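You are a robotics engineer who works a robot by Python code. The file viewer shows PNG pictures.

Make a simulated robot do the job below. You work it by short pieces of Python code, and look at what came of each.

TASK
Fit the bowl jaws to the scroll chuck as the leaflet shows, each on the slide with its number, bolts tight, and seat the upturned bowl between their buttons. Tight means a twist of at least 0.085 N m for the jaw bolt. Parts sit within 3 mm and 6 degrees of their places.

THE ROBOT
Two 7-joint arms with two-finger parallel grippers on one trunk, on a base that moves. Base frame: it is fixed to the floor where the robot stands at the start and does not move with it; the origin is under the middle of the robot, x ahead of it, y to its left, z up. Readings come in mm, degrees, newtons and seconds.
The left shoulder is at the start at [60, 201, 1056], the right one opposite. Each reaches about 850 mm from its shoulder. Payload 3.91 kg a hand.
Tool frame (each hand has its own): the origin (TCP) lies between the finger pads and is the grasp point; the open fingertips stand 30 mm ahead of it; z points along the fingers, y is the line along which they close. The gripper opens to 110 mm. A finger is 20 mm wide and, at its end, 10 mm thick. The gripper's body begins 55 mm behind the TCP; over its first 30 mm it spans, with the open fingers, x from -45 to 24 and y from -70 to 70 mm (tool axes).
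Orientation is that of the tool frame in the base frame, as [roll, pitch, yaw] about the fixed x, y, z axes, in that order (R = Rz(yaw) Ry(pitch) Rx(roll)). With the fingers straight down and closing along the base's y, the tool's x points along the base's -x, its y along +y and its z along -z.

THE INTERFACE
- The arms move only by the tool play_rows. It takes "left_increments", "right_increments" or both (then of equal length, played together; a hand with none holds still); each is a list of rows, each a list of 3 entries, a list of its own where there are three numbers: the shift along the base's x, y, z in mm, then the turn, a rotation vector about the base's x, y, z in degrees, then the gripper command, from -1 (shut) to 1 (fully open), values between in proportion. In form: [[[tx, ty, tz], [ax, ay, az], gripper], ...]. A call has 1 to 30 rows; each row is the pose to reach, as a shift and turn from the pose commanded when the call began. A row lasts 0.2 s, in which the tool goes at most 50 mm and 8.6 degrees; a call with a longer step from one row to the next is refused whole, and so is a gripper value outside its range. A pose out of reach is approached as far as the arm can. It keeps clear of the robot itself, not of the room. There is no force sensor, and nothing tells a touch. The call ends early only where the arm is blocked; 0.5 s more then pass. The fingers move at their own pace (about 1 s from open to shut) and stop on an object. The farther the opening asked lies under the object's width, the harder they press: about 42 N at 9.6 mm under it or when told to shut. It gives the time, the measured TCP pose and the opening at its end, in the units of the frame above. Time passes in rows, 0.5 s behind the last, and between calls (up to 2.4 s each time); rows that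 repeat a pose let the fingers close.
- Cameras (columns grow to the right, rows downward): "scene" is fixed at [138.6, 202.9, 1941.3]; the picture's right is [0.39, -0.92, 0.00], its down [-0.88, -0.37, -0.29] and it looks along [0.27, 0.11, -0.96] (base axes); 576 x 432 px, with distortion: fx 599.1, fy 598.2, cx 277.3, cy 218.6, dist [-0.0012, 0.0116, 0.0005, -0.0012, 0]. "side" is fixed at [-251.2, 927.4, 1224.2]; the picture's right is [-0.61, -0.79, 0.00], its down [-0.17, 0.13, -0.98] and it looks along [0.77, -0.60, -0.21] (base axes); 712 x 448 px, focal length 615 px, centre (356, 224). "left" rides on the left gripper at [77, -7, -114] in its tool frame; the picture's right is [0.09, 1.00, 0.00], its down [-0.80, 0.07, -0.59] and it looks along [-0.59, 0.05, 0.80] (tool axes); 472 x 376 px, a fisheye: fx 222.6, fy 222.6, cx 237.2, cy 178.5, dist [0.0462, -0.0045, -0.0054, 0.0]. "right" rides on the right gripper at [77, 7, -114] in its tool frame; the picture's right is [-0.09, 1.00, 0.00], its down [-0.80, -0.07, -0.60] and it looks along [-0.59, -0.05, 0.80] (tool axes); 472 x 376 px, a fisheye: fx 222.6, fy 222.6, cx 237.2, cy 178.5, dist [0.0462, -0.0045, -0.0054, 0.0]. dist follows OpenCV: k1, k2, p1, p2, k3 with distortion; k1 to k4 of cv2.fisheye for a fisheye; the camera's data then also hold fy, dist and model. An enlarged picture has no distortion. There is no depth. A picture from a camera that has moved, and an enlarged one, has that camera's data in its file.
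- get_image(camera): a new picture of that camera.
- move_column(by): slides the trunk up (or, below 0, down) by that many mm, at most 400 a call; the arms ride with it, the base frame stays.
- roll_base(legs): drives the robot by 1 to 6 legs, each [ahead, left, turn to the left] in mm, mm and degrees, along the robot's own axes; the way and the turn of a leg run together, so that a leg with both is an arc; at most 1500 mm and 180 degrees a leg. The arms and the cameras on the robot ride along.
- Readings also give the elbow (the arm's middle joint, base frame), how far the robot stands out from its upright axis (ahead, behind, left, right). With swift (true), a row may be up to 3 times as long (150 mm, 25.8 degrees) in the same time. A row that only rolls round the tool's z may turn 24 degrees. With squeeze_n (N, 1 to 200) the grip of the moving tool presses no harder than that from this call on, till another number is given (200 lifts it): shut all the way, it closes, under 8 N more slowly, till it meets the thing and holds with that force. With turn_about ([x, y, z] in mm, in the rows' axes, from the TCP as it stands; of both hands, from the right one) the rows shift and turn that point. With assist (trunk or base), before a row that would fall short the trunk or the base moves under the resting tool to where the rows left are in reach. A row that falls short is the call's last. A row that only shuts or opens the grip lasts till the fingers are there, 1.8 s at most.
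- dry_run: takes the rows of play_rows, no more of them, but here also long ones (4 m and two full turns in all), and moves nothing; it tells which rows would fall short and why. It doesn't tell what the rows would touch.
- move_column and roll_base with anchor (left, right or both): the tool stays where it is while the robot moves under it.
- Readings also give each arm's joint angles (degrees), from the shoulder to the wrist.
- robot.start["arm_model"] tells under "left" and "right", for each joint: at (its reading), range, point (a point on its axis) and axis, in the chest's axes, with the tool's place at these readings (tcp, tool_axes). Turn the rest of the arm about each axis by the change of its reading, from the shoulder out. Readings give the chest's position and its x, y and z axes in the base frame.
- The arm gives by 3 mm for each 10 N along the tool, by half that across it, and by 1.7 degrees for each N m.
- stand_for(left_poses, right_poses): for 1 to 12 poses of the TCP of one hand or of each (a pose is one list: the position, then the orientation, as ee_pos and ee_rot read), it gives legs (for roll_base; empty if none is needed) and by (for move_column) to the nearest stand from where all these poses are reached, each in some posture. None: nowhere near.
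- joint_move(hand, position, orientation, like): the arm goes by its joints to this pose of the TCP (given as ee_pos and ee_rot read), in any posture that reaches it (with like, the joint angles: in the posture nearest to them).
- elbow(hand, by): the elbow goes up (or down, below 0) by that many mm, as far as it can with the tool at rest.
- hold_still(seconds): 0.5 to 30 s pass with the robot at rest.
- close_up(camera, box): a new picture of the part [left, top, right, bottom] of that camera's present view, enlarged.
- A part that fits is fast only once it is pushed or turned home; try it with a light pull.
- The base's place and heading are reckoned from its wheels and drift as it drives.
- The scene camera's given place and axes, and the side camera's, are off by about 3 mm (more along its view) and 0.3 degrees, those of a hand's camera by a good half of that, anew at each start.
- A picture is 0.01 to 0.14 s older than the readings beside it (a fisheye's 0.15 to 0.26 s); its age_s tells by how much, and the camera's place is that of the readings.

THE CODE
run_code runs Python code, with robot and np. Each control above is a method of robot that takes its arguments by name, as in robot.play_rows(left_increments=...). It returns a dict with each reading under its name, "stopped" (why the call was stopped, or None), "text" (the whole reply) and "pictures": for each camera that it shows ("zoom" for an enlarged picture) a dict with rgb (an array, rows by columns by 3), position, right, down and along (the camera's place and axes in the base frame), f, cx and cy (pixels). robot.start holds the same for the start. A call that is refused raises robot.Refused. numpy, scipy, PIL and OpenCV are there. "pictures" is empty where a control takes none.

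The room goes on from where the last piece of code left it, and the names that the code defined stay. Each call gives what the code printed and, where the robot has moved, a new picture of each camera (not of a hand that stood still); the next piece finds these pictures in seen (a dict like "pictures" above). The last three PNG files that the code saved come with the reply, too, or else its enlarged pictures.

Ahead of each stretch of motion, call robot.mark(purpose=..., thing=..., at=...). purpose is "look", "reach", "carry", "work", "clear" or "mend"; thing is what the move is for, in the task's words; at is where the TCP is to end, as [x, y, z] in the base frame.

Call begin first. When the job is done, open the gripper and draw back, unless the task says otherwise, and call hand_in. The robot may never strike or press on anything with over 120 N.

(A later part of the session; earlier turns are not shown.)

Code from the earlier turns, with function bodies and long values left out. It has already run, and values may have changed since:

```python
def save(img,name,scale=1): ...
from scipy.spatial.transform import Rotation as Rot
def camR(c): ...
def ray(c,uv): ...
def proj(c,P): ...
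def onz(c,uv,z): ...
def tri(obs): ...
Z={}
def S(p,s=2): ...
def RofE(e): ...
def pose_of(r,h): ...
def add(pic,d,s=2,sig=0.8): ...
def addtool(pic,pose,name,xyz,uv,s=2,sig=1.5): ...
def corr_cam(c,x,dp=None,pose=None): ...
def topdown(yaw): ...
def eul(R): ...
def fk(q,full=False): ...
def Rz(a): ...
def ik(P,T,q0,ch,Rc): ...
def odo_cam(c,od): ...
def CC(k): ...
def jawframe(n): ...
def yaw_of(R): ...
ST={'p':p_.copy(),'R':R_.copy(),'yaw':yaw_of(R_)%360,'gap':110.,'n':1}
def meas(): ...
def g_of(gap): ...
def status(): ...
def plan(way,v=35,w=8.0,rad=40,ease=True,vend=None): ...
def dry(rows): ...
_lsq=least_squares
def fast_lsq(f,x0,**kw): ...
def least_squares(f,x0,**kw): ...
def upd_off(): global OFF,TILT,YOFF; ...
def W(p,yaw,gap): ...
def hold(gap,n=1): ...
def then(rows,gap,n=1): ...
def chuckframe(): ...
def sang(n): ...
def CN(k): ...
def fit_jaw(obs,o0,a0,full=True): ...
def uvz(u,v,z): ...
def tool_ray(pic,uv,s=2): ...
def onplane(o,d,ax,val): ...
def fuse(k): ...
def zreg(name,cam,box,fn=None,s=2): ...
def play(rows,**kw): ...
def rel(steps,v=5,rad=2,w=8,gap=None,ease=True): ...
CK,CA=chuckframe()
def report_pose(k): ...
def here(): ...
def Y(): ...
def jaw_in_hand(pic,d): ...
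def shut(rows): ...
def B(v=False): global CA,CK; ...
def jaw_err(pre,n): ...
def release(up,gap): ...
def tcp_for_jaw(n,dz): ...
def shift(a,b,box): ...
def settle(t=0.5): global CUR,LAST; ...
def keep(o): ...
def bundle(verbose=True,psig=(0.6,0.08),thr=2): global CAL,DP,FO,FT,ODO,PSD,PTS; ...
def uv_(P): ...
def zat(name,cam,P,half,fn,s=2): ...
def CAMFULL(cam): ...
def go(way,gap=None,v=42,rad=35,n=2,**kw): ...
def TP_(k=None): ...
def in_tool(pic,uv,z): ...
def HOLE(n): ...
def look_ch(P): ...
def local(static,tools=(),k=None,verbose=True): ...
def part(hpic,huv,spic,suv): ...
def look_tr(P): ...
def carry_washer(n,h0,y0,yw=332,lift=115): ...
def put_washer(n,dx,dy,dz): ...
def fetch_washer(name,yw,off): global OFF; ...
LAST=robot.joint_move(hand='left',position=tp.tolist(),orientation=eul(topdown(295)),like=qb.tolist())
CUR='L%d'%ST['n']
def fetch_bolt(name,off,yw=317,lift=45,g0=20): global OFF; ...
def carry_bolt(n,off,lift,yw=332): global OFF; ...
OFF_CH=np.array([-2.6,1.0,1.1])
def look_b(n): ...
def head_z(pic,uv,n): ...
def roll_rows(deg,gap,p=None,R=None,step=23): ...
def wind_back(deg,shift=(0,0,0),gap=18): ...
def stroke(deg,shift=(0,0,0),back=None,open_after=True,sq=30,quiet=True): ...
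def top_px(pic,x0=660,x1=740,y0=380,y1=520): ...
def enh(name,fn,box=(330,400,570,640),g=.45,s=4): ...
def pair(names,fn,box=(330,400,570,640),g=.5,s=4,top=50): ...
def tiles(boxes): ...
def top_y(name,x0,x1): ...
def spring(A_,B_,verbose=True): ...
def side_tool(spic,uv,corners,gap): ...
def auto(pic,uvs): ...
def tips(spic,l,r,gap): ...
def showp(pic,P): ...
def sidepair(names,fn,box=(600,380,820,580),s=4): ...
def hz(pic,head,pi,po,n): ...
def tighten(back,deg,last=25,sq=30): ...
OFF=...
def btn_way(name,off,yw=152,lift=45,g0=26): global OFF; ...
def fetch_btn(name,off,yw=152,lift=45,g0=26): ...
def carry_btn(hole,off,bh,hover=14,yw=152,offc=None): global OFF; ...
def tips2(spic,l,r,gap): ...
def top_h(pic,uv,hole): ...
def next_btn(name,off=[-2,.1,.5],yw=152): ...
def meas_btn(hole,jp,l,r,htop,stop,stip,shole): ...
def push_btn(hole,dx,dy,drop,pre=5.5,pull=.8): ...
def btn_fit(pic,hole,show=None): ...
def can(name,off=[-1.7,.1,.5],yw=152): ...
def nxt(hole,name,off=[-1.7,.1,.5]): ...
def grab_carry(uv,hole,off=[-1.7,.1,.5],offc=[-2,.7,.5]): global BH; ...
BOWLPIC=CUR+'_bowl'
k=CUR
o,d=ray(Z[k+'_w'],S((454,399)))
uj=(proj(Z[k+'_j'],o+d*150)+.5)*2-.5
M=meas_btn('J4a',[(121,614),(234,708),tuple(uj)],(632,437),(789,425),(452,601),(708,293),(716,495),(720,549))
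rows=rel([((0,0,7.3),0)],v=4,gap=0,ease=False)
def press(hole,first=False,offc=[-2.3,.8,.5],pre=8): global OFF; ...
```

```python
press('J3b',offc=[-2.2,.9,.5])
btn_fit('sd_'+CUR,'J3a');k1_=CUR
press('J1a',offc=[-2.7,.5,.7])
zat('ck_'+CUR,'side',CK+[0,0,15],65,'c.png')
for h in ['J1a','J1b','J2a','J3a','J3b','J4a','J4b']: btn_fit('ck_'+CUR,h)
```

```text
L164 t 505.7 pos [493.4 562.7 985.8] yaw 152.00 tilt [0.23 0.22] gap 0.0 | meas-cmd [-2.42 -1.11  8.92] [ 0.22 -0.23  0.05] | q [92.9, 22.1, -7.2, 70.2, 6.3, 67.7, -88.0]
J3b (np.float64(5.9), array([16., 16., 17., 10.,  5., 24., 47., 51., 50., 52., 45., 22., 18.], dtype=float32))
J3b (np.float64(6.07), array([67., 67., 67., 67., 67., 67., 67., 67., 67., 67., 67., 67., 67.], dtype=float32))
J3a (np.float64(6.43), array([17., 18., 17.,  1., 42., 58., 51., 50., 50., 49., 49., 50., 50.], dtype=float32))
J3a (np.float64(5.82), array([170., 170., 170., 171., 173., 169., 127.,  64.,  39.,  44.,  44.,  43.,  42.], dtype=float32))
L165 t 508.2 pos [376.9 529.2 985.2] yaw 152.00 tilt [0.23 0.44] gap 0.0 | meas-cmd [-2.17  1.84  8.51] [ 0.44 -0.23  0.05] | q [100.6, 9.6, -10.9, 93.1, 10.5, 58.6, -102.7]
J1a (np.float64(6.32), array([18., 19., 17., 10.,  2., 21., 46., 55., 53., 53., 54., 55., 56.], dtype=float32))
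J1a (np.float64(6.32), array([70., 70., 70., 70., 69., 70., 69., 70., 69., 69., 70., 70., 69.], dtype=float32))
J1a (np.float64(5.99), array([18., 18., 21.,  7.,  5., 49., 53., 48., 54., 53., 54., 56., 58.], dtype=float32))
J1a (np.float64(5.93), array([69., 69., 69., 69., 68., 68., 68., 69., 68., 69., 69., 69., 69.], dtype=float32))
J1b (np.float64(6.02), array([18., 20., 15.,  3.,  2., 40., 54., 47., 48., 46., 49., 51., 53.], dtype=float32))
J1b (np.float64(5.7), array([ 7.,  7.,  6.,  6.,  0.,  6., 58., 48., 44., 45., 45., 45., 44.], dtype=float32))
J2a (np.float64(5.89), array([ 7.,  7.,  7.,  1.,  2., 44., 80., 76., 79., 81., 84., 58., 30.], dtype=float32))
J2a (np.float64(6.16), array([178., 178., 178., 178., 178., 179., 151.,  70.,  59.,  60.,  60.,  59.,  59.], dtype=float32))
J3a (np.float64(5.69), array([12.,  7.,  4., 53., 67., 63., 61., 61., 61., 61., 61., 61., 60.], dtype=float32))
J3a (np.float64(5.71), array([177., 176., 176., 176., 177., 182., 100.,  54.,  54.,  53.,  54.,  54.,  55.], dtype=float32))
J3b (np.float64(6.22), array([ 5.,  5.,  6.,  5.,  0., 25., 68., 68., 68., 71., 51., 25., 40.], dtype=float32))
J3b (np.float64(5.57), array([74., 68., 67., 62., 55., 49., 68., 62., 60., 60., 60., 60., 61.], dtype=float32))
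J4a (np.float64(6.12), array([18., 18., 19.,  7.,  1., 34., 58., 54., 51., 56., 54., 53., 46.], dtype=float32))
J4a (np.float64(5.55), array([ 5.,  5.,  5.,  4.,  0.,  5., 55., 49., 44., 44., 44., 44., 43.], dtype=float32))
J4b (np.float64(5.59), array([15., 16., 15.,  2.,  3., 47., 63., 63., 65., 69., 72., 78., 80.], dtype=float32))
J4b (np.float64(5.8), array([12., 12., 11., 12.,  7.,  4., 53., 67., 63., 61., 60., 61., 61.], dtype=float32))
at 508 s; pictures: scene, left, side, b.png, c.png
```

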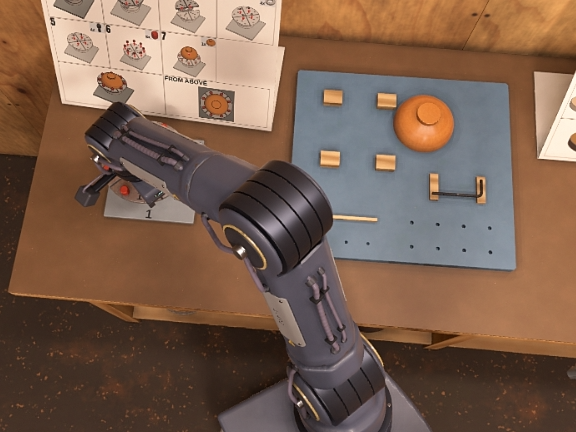

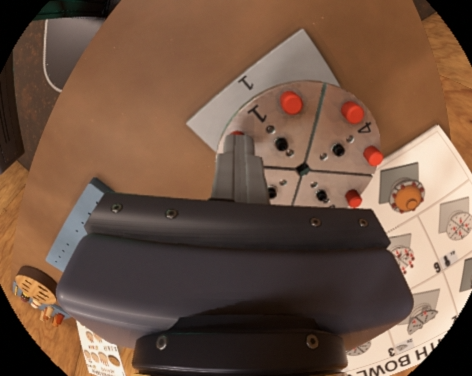

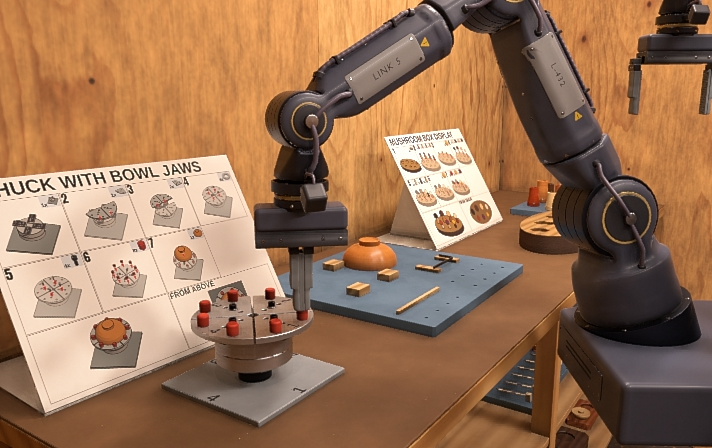

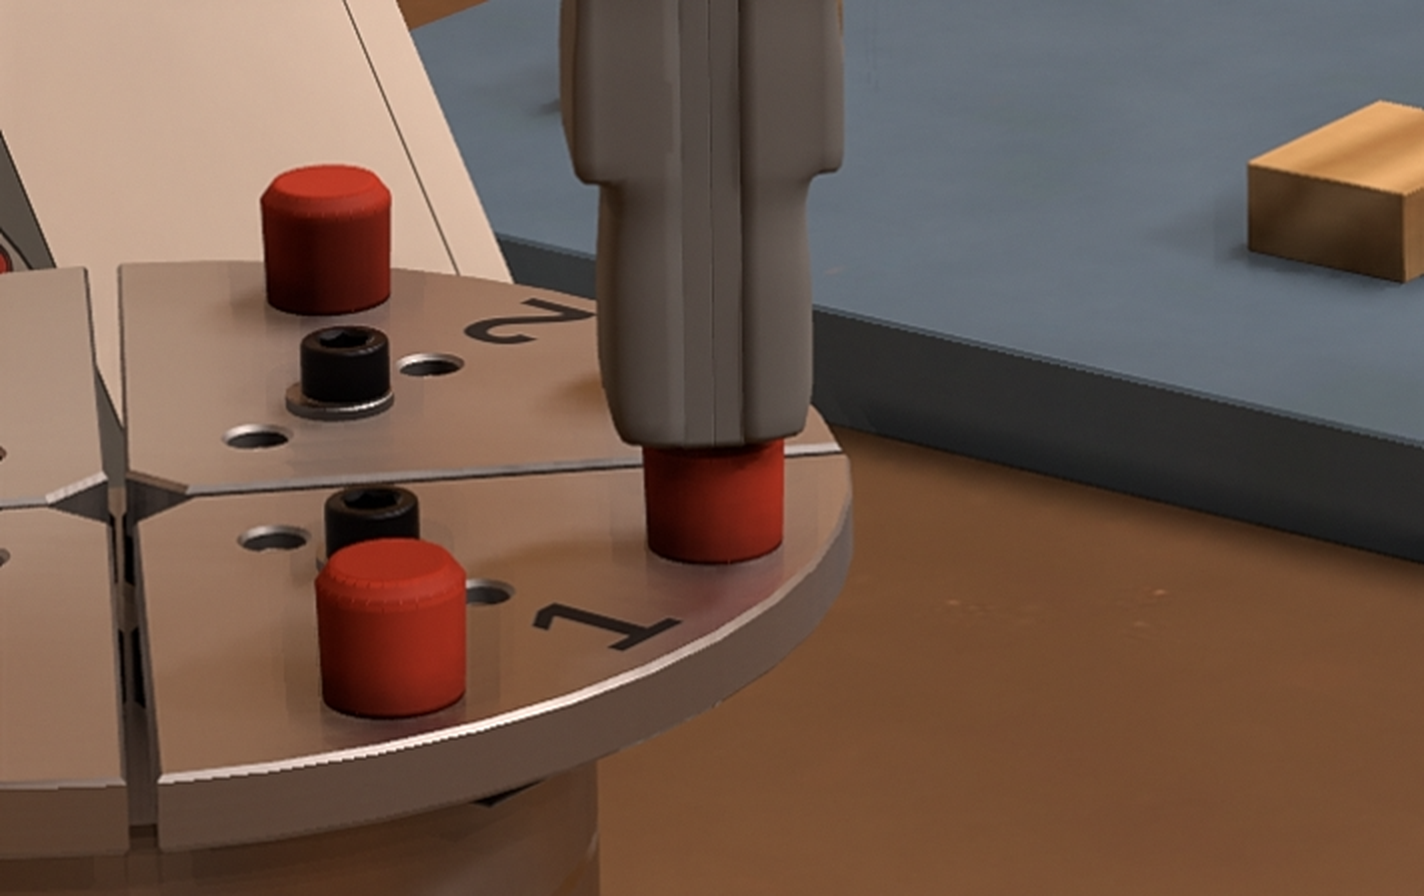

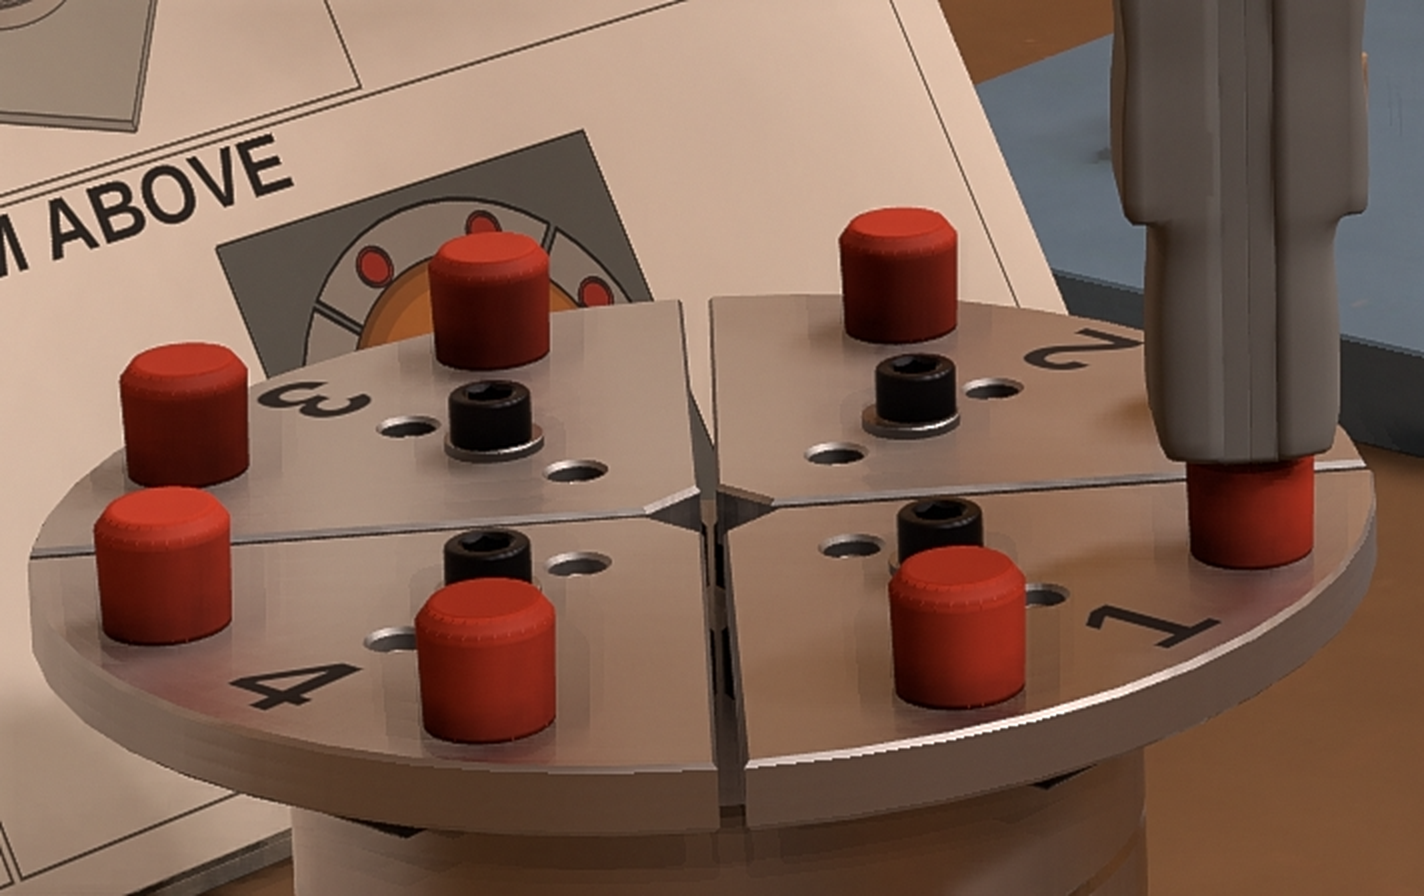

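```python
zreg('sc_bowl2','scene',[376,84,472,156],'a.png')
zreg('sd_bowl2','side',[311,217,429,291],'b.png')
save(Z[BOWLPIC]['rgb'],'c.png',2)
```

```text
at 508 s; pictures: a.png, b.png, c.png
```

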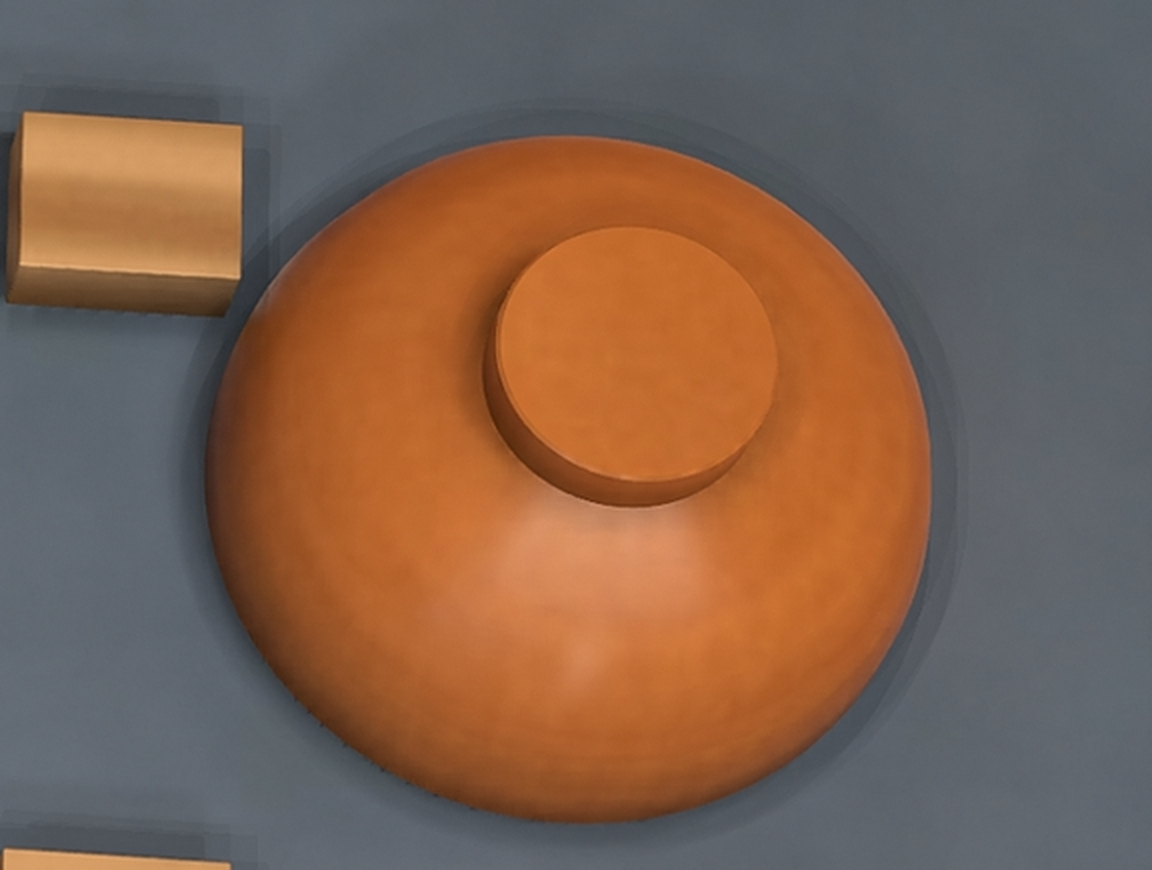

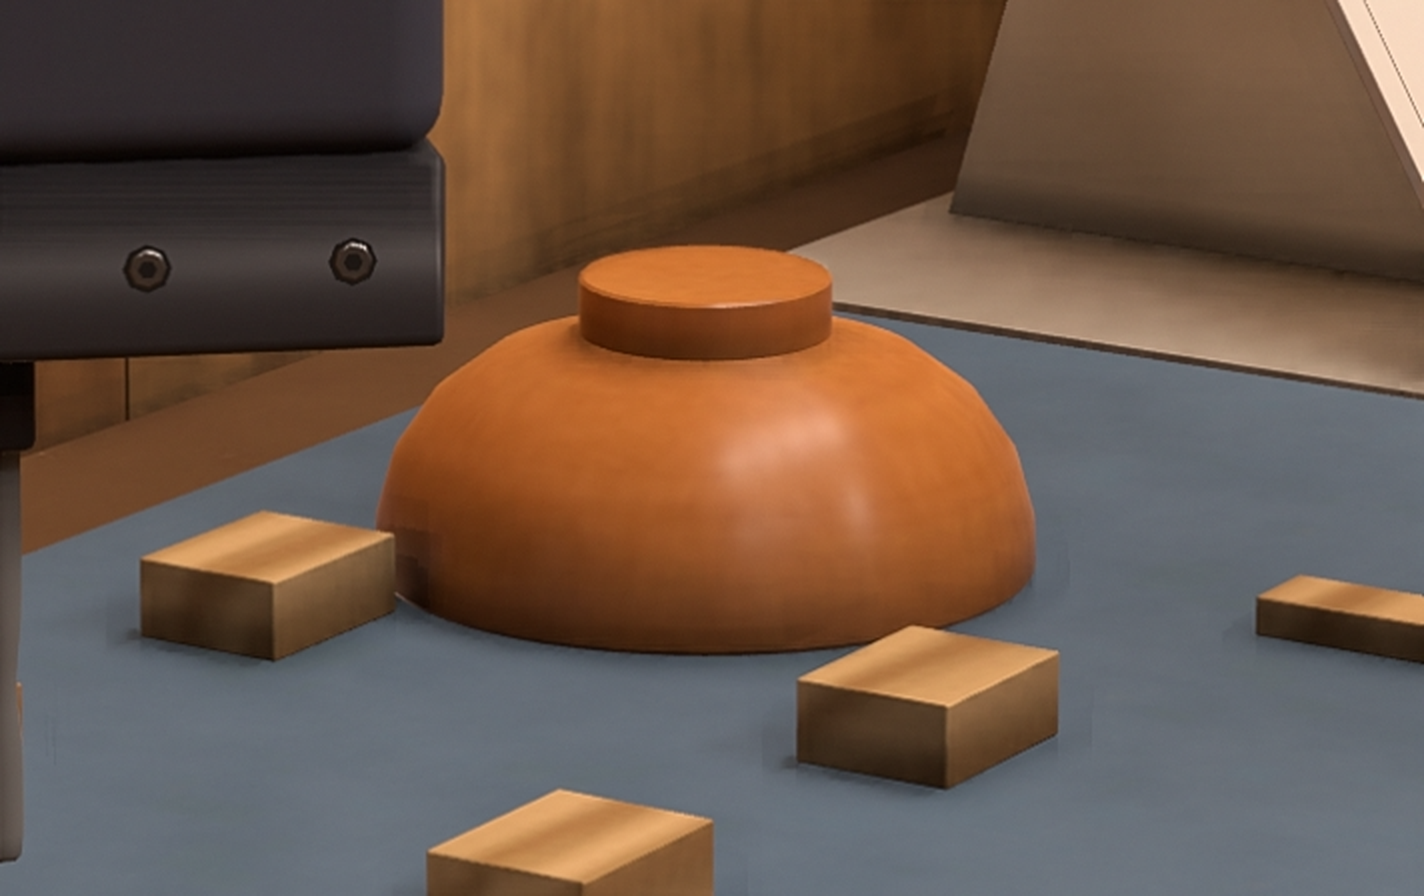

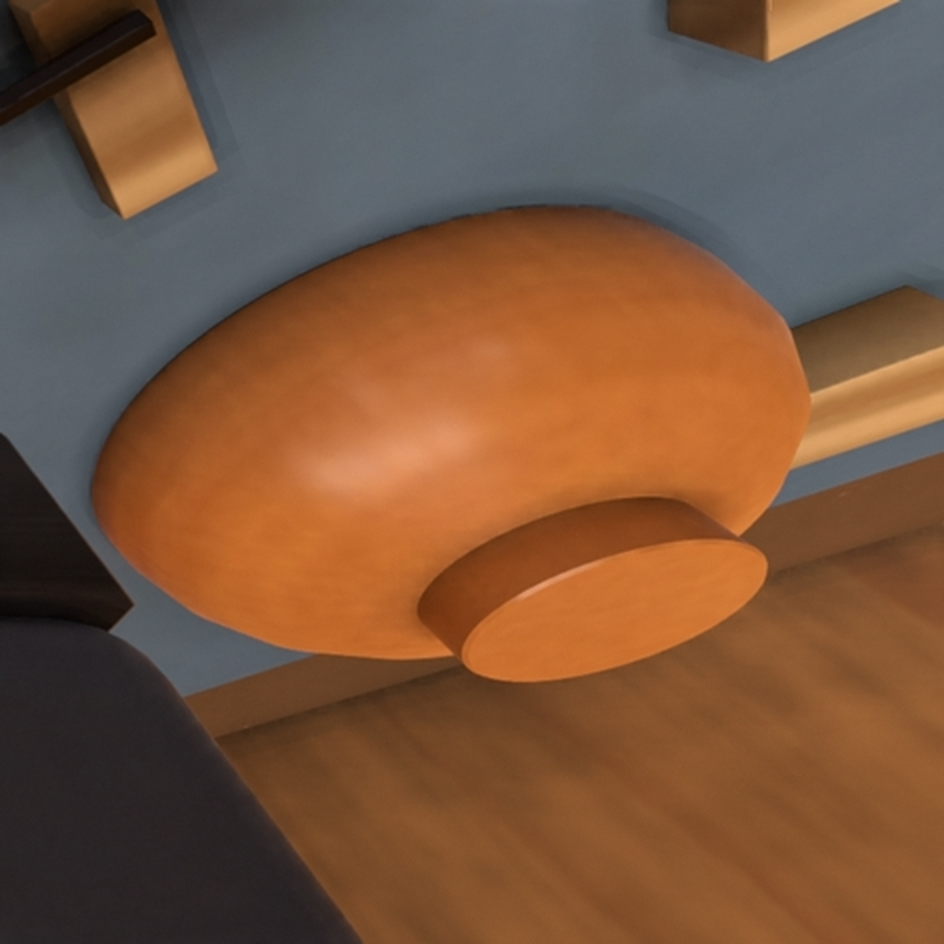

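```python
F,e=tri([(CC('sc_bowl2'),S((638,353))),(CC('sd_bowl2'),S((706,275)))]);print(F,e,uv_(F))
cs,cd=CC('sc_bowl2'),CC('sd_bowl2')
for uv in [(497,345),(777,360),(635,226),(640,481)]: print('foot r',np.linalg.norm((onz(cs,S(uv),F[2])-F)[:2]).round(2))
for uv in [(205,470),(590,824),(931,490),(320,722),(850,728)]: print('rim r',np.linalg.norm((onz(cs,S(uv),867.4)-F)[:2]).round(2))
def rad_side(c,uv,C):
    o,d=ray(c,S(uv));t=((C-o)[:2]@d[:2])/(d[:2]@d[:2]);P=o+t*d;return np.linalg.norm((P-C)[:2]).round(2),P[2].round(1)
for uv in [(579,282),(833,277),(580,325),(832,322),(1035,545),(377,520),(1020,455),(395,450)]: print(uv,rad_side(cd,uv,F))
print('near rim',np.linalg.norm((onz(cd,S((700,655)),867.35)-F)[:2]))
Bs=np.array([PTS['J%d%s'%(i,s)] for i in range(1,5) for s in 'ab']);C0=Bs.mean(0);print(C0,np.linalg.norm((Bs-C0)[:,:2],axis=1))
ck=CC('ck_'+CUR)
for h,l,r in [('J4a',(416,630),(556,628)),('J1b',(889,595),(1025,592)),('J4b',(94,535),(231,530))]: print(h,rad_side(ck,l,PTS[h]),rad_side(ck,r,PTS[h]))
```

```text
[722.94 131.54 919.22] [0.05, 0.05] [ 726.76 -108.45  919.22]
foot r 21.93
foot r 21.65
foot r 21.92
foot r 21.97
rim r 57.74
rim r 57.38
rim r 60.63
rim r 57.37
rim r 59.88
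(579, 282) (np.float64(22.15), np.float64(918.0))
(833, 277) (np.float64(22.03), np.float64(919.0))
(580, 325) (np.float64(21.99), np.float64(910.3))
(832, 322) (np.float64(21.9), np.float64(911.0))
(1035, 545) (np.float64(57.61), np.float64(871.5))
(377, 520) (np.float64(57.62), np.float64(875.6))
(1020, 455) (np.float64(54.82), np.float64(887.7))
(395, 450) (np.float64(54.38), np.float64(888.2))
near rim 56.96354865026032
[427.48 570.43 941.41] [66.52 66.42 66.34 65.97 66.25 66.38 66.05 66.08]
J4a (np.float64(7.32), np.float64(952.4)) (np.float64(7.51), np.float64(951.4))
J1b (np.float64(7.36), np.float64(952.5)) (np.float64(7.41), np.float64(952.0))
J4b (np.float64(7.45), np.float64(952.7)) (np.float64(7.47), np.float64(951.8))
at 508 s; pictures: none, as the robot has not moved
```

```python
PTS['foot']=F
OFF=np.array([-2.7,.5,.7]);h0=here();OFF=np.array([-1.7,0,.5])
G=F+[0,0,22]
d=h0-G;d[2]=0;d/=np.linalg.norm(d)
way=[(np.r_[h0[:2],1022],152,0),(G+d*70+[0,0,78],152,64),(G+[0,0,40],152,64),(G,152,64)]
rows=plan([W(*w) for w in way],v=45,rad=30)
print(np.array([np.r_[uv_(r[0]),r[2]] for r in rows]).round(0))
inc=[[(p-ST['p']).tolist(),np.degrees(Rot.from_matrix(R@ST['R'].T).as_rotvec()).tolist(),g_of(g)] for p,R,g in rows]
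t=robot.dry_run(left_increments=inc)['text'];print(t)
if 'every row' in t:
    robot.mark(purpose="reach",thing="bowl",at=G.tolist())
    play(then(rows,64,3))
    zreg(CUR+'_j','left',[150,65,330,205],'a.png');zat('sd_'+CUR,'side',F-[0,0,10],59,'b.png')
```

```text
[[ 528.  377.  995.    0.]
 [ 535.  360. 1020.    3.]
 [ 552.  319. 1021.    9.]
 [ 569.  278. 1021.   15.]
 [ 586.  237. 1021.   21.]
 [ 603.  195. 1020.   28.]
 [ 620.  154. 1020.   34.]
 [ 637.  113. 1020.   40.]
 [ 654.   71. 1019.   46.]
 [ 671.   30. 1019.   53.]
 [ 688.  -11. 1019.   59.]
 [ 705.  -52. 1012.   64.]
 [ 720.  -89.  992.   64.]
 [ 728. -109.  966.   64.]
 [ 728. -109.  947.   64.]
 [ 728. -109.  941.   64.]]
every row is in reach
L166 t 512.7 pos [722.4 130.6 943.3] yaw 152.00 tilt [0.05 0.09] gap 63.7 | meas-cmd [-2.24 -0.94  2.58] [ 0.09 -0.05  0.05] | q [47.7, 34.1, 20.6, 72.8, -31.2, 66.7, -8.5]
at 513 s; pictures: scene, left, side, a.png, b.png
```

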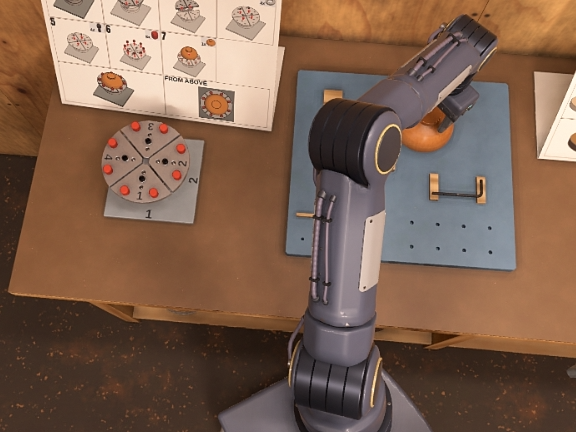

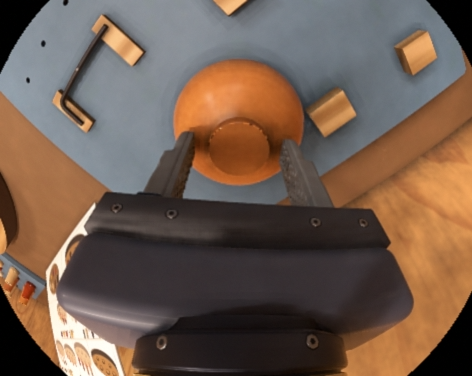

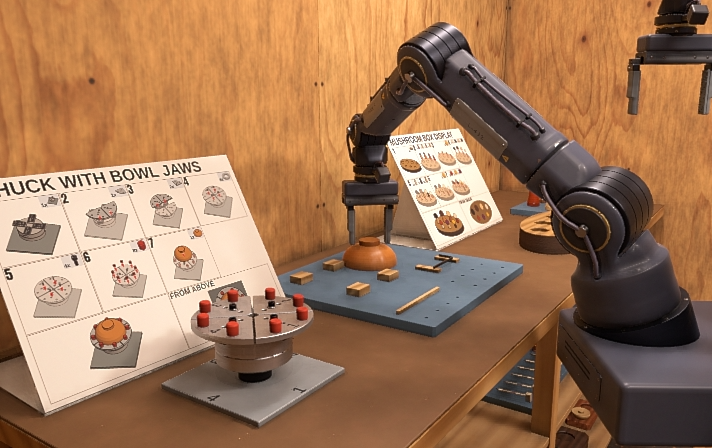

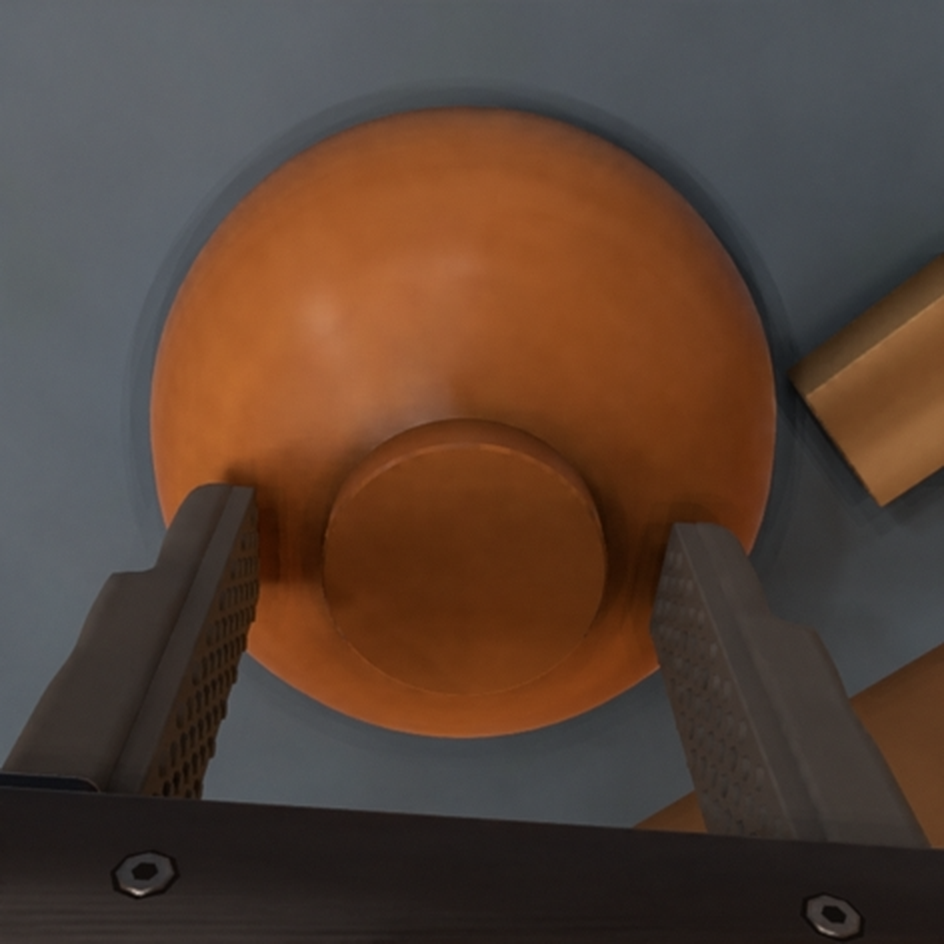

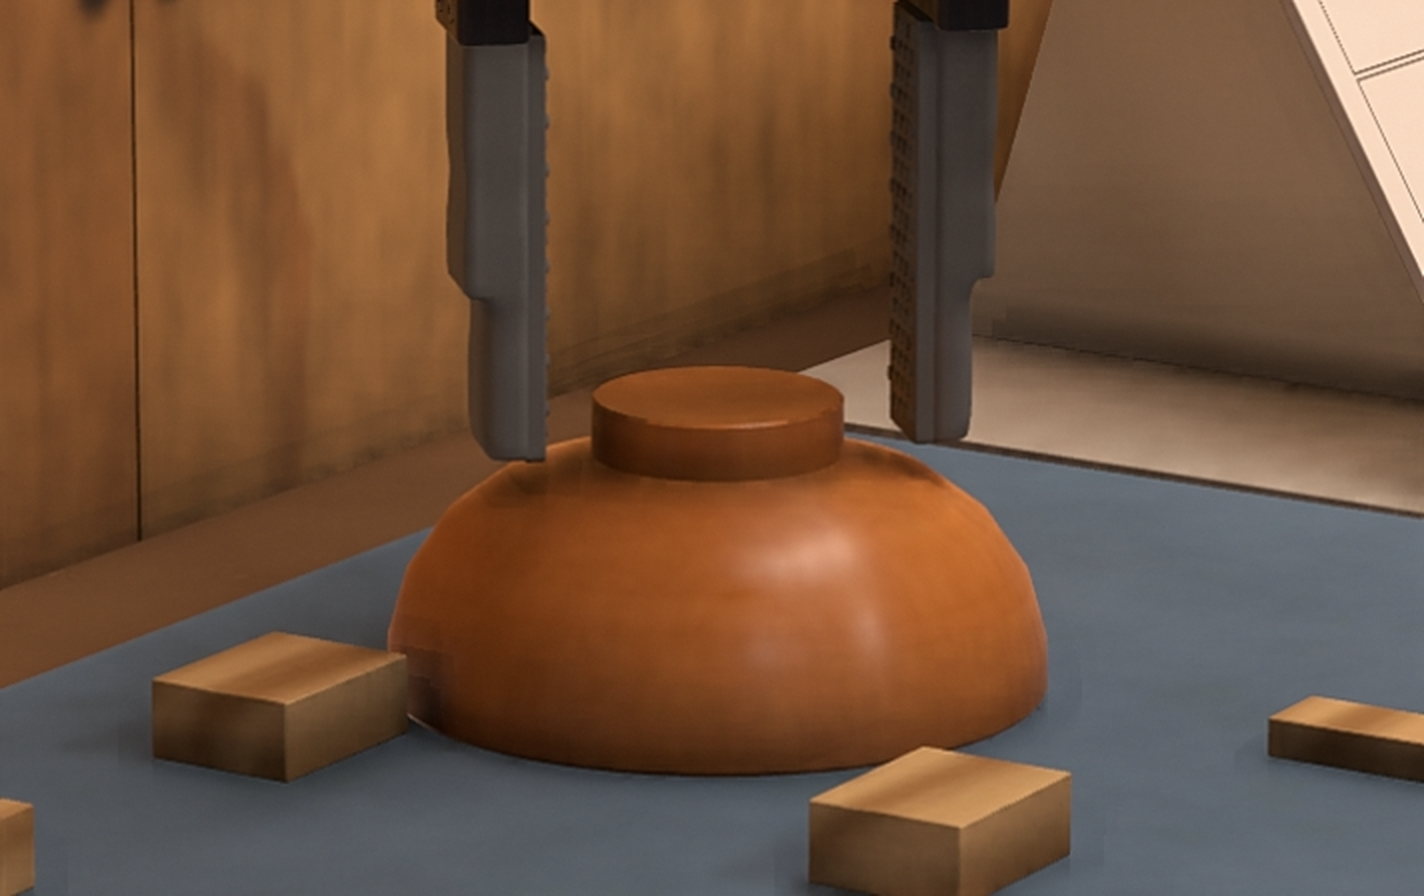

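```python
k=CUR
p=side_tool('sd_'+k,None,[((9.72,32.8,29.97),(545,461)),((9.72,-32.8,29.97),(916,443))],64);print(p,p-ST['p'])
def circ(pic,uvs,z):
    P=np.array([in_tool(pic,u,z) for u in uvs])[:,:2]
    s=_lsq(lambda x:np.linalg.norm(P-x[:2],axis=1)-x[2],np.r_[P.mean(0),22]);return s.x.round(2),np.abs(s.fun).max().round(2)
fp=[(324,565),(606,570),(466,443),(466,695),(365,480),(565,482),(365,660),(565,662)]
for z in (22,23,24): print(z,circ(k+'_j',fp,z))
```

```text
[722.55 131.47 941.56] [-2.09 -0.07  0.84]
22 (array([ 1.02,  0.35, 21.89]), np.float64(0.4))
23 (array([ 0.46,  0.41, 22.05]), np.float64(0.4))
24 (array([-0.09,  0.47, 22.21]), np.float64(0.41))
at 513 s; pictures: none, as the robot has not moved
```

```python
play(hold(0,1),squeeze_n=35)
zreg(CUR+'_j','left',[150,65,330,205],'d.png')
if 39<LAST['left_finger_gap']<46:
    OFF=np.array([-2.1,0,.8]);h0=here();OFF=np.array([-2.4,.8,.6])
    BB=np.array([.7,0,22.3])
    P=np.r_[C0[:2],941.4+14+4.5+51.85]-topdown(152)@BB
    d=h0-P;d[2]=0;d/=np.linalg.norm(d)
    way=[(h0+[0,0,95],152,0),(P+d*10+[0,0,30],152,0),(P,152,0)]
    rows=[(p,R,0) for p,R,g in plan([W(*w) for w in way],v=40,rad=45)]
    print(np.array([np.r_[uv_(r[0]+OFF),np.linalg.norm((r[0]+OFF-C0)[:2]),r[0][2]-74.15] for r in rows]).round(0))
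    inc=[[(p-ST['p']).tolist(),np.degrees(Rot.from_matrix(R@ST['R'].T).as_rotvec()).tolist(),g_of(g)] for p,R,g in rows]
    t=robot.dry_run(left_increments=inc)['text'];print(t)
    if 'every row' in t:
        robot.mark(purpose="carry",thing="bowl",at=(P-[0,0,18.5]).tolist())
        play(then(rows,0,4))
        zreg(CUR+'_j','left',[140,45,340,215],'a.png');zat('sd_'+CUR,'side',CK+[0,0,40],72,'b.png')
```

```text
L167 t 514.1 pos [722.7 130.2 943. ] yaw 152.10 tilt [-0.27  0.14] gap 43.1 | meas-cmd [-1.94 -1.34  2.28] [0.14 0.26 0.15] | q [47.6, 34.3, 20.5, 72.4, -31.2, 67.1, -8.5]
[[ 726. -108.  956.  528.  882.]
 [ 726. -108.  986.  528.  912.]
 [ 724. -100. 1023.  520.  948.]
 [ 716.  -68. 1039.  488.  964.]
 [ 706.  -32. 1041.  450.  966.]
 [ 696.    4. 1043.  412.  968.]
 [ 686.   40. 1045.  375.  970.]
 [ 677.   77. 1047.  337.  972.]
 [ 667.  113. 1049.  300.  974.]
 [ 657.  149. 1051.  262.  976.]
 [ 647.  186. 1053.  224.  978.]
 [ 637.  222. 1055.  187.  980.]
 [ 628.  258. 1057.  149.  982.]
 [ 618.  295. 1059.  112.  984.]
 [ 608.  331. 1061.   74.  986.]
 [ 598.  367. 1062.   36.  987.]
 [ 591.  394. 1054.    9.  979.]
 [ 589.  400. 1039.    2.  965.]
 [ 589.  402. 1034.    1.  959.]]
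every row is in reach
L168 t 519.4 pos [ 429.   569.  1035.1] yaw 152.10 tilt [-0.35  0.19] gap 43.1 | meas-cmd [-1.5  -0.3   1.65] [0.19 0.35 0.15] | q [104.3, 14.6, -2.3, 73.8, 6.3, 72.3, -94.9]
at 519 s; pictures: scene, left, side, d.png, a.png, b.png
```

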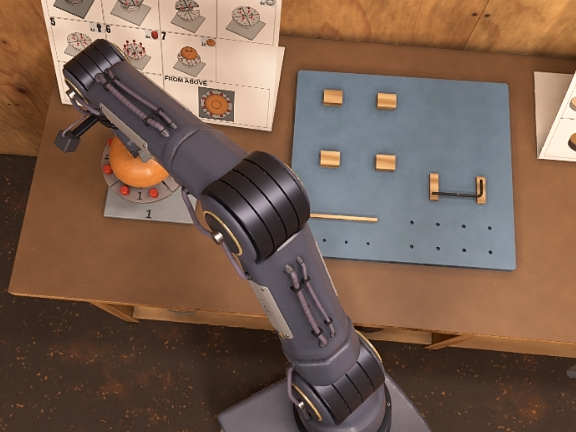

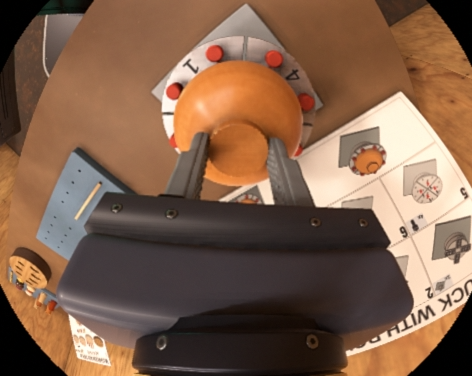

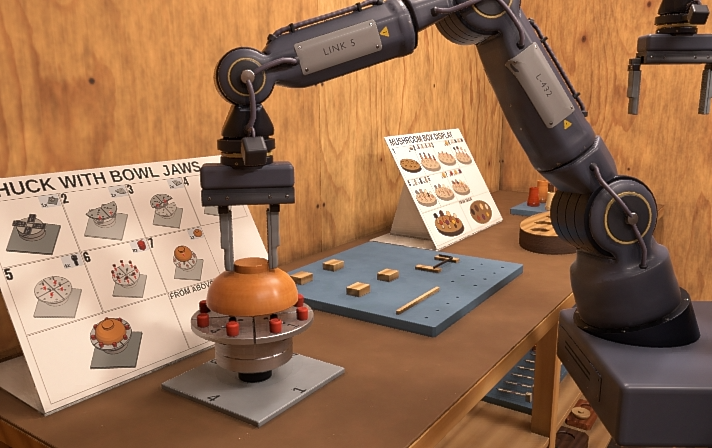

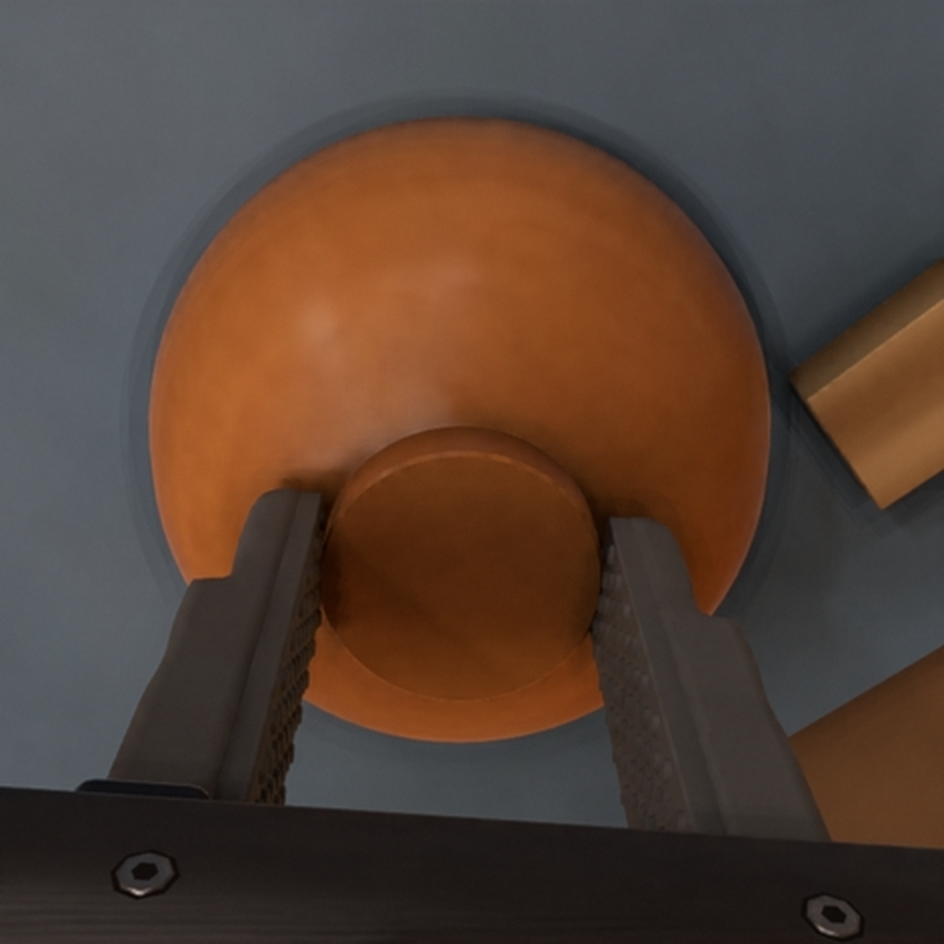

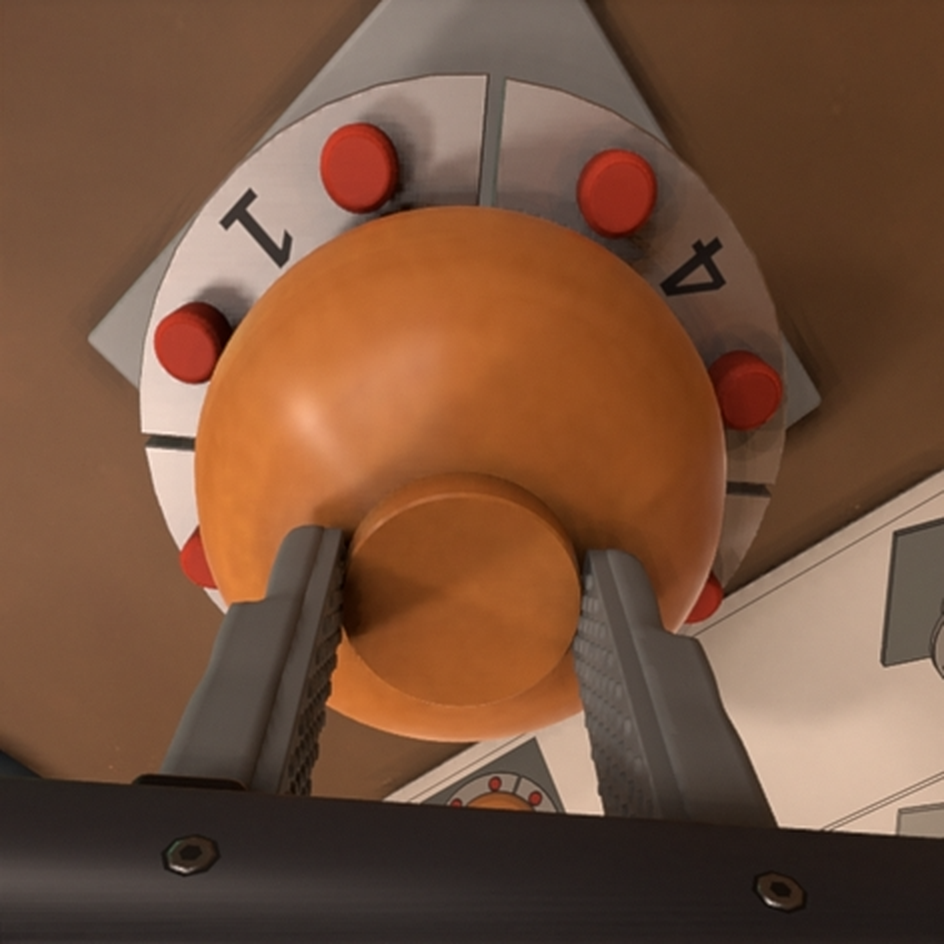

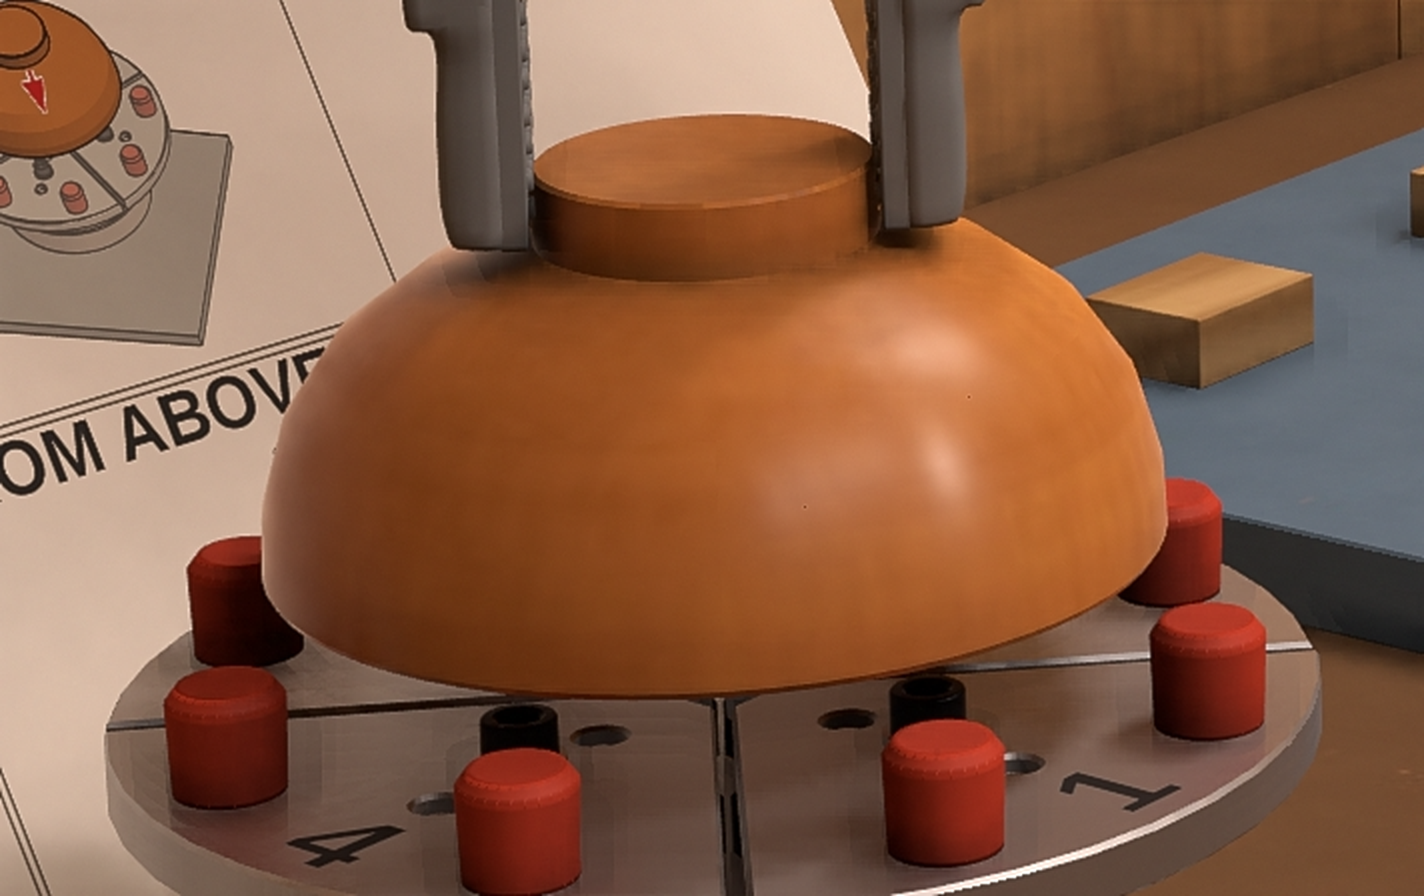

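```python
k=CUR
for h in ['J1a','J1b','J4a','J4b']: PTS['T'+h]=PTS[h]+[0,0,14]
st=[(k+'_j',{'TJ1b':(357,168),'TJ4a':(618,194),'TJ1a':(185,344),'TJ4b':(749,393)})]
local(st,tips2('sd_'+k,(527,249),(886,229),43.1))
ch,cd=CC(k+'_j'),CC('sd_'+k)
def ringfit(obs,r,x0):
    a=np.radians(np.arange(0,360,.5))
    def f(x):
        R_=x[:3]+np.c_[r*np.cos(a),r*np.sin(a),0*a];out=[]
        for c,uvs in obs:
            pp=proj(c,R_)
            for u in uvs: out.append(np.linalg.norm(pp-S(u),axis=1).min())
        return np.array(out)
    from scipy.optimize import minimize
    s=minimize(lambda x:(f(x)**2).sum(),x0,method='Nelder-Mead',options=dict(xatol=.01,fatol=.001,initial_simplex=x0+np.vstack([np.zeros(3),np.eye(3)])));return s.x,f(s.x).round(1)
Ft,e=ringfit([(ch,[(346,598),(581,600),(465,495),(465,706),(380,527),(548,527),(380,672),(548,674)]),(cd,[(533,172),(705,114),(705,208),(600,130),(800,196),(600,203),(810,122)])],21.9,np.r_[C0[:2],1011]);print('foot',Ft-C0,e)
Rm,e=ringfit([(ch,[(465,207),(300,262),(630,270)]),(cd,[(690,699),(400,672),(1000,645)])],57.2,np.r_[C0[:2],960]);print('rim',Rm-C0,e)
for uv in [(262,530),(1168,505)]: print(rad_side(cd,uv,C0))
print('tool',TP_()[1].T@(Ft-TP_()[0]))
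```

```text
pose fit max px 1.4663528705854674 [-1.01  0.51 -0.17  0.08 -0.02 -0.05]
L168 true [ 428.1   569.74 1034.77] true-cmd [-2.4   0.44  1.32] true-ee [-0.9   0.74 -0.33]
foot [ 1.11 -0.92 70.63] [2.3 1.  0.1 0.6 1.4 0.5 2.7 0.6 2.  1.3 0.3 0.2 0.6 0.4 0.2]
rim [ 0.08 -0.58 19.59] [0.5 0.3 0.4 0.8 0.5 0.9]
(np.float64(57.03), np.float64(967.8))
(np.float64(58.64), np.float64(964.0))
tool [-0.66  0.02 22.72]
at 519 s; pictures: none, as the robot has not moved
```

```python
robot.mark(purpose="carry",thing="bowl",at=(ST['p']+OFF+[-.5,.85,-18.8]).tolist())
rows=rel([((-.55,.85,-1),0),((-.55,.85,-22),0)],v=3.5,rad=.8,gap=0)
play(then(rows,0,3))
zreg(CUR+'_j','left',[140,45,340,215],'a.png');zat('sd_'+CUR,'side',CK+[0,0,40],72,'b.png')
```

```text
L169 t 521.9 pos [ 427.4  570.  1015.7] yaw 152.10 tilt [-0.22  0.23] gap 43.1 | meas-cmd [-2.55 -0.15  4.25] [0.23 0.22 0.15] | q [104.1, 15.9, -2.5, 75.5, 6.5, 69.2, -95.2]
at 522 s; pictures: scene, left, side, a.png, b.png
```

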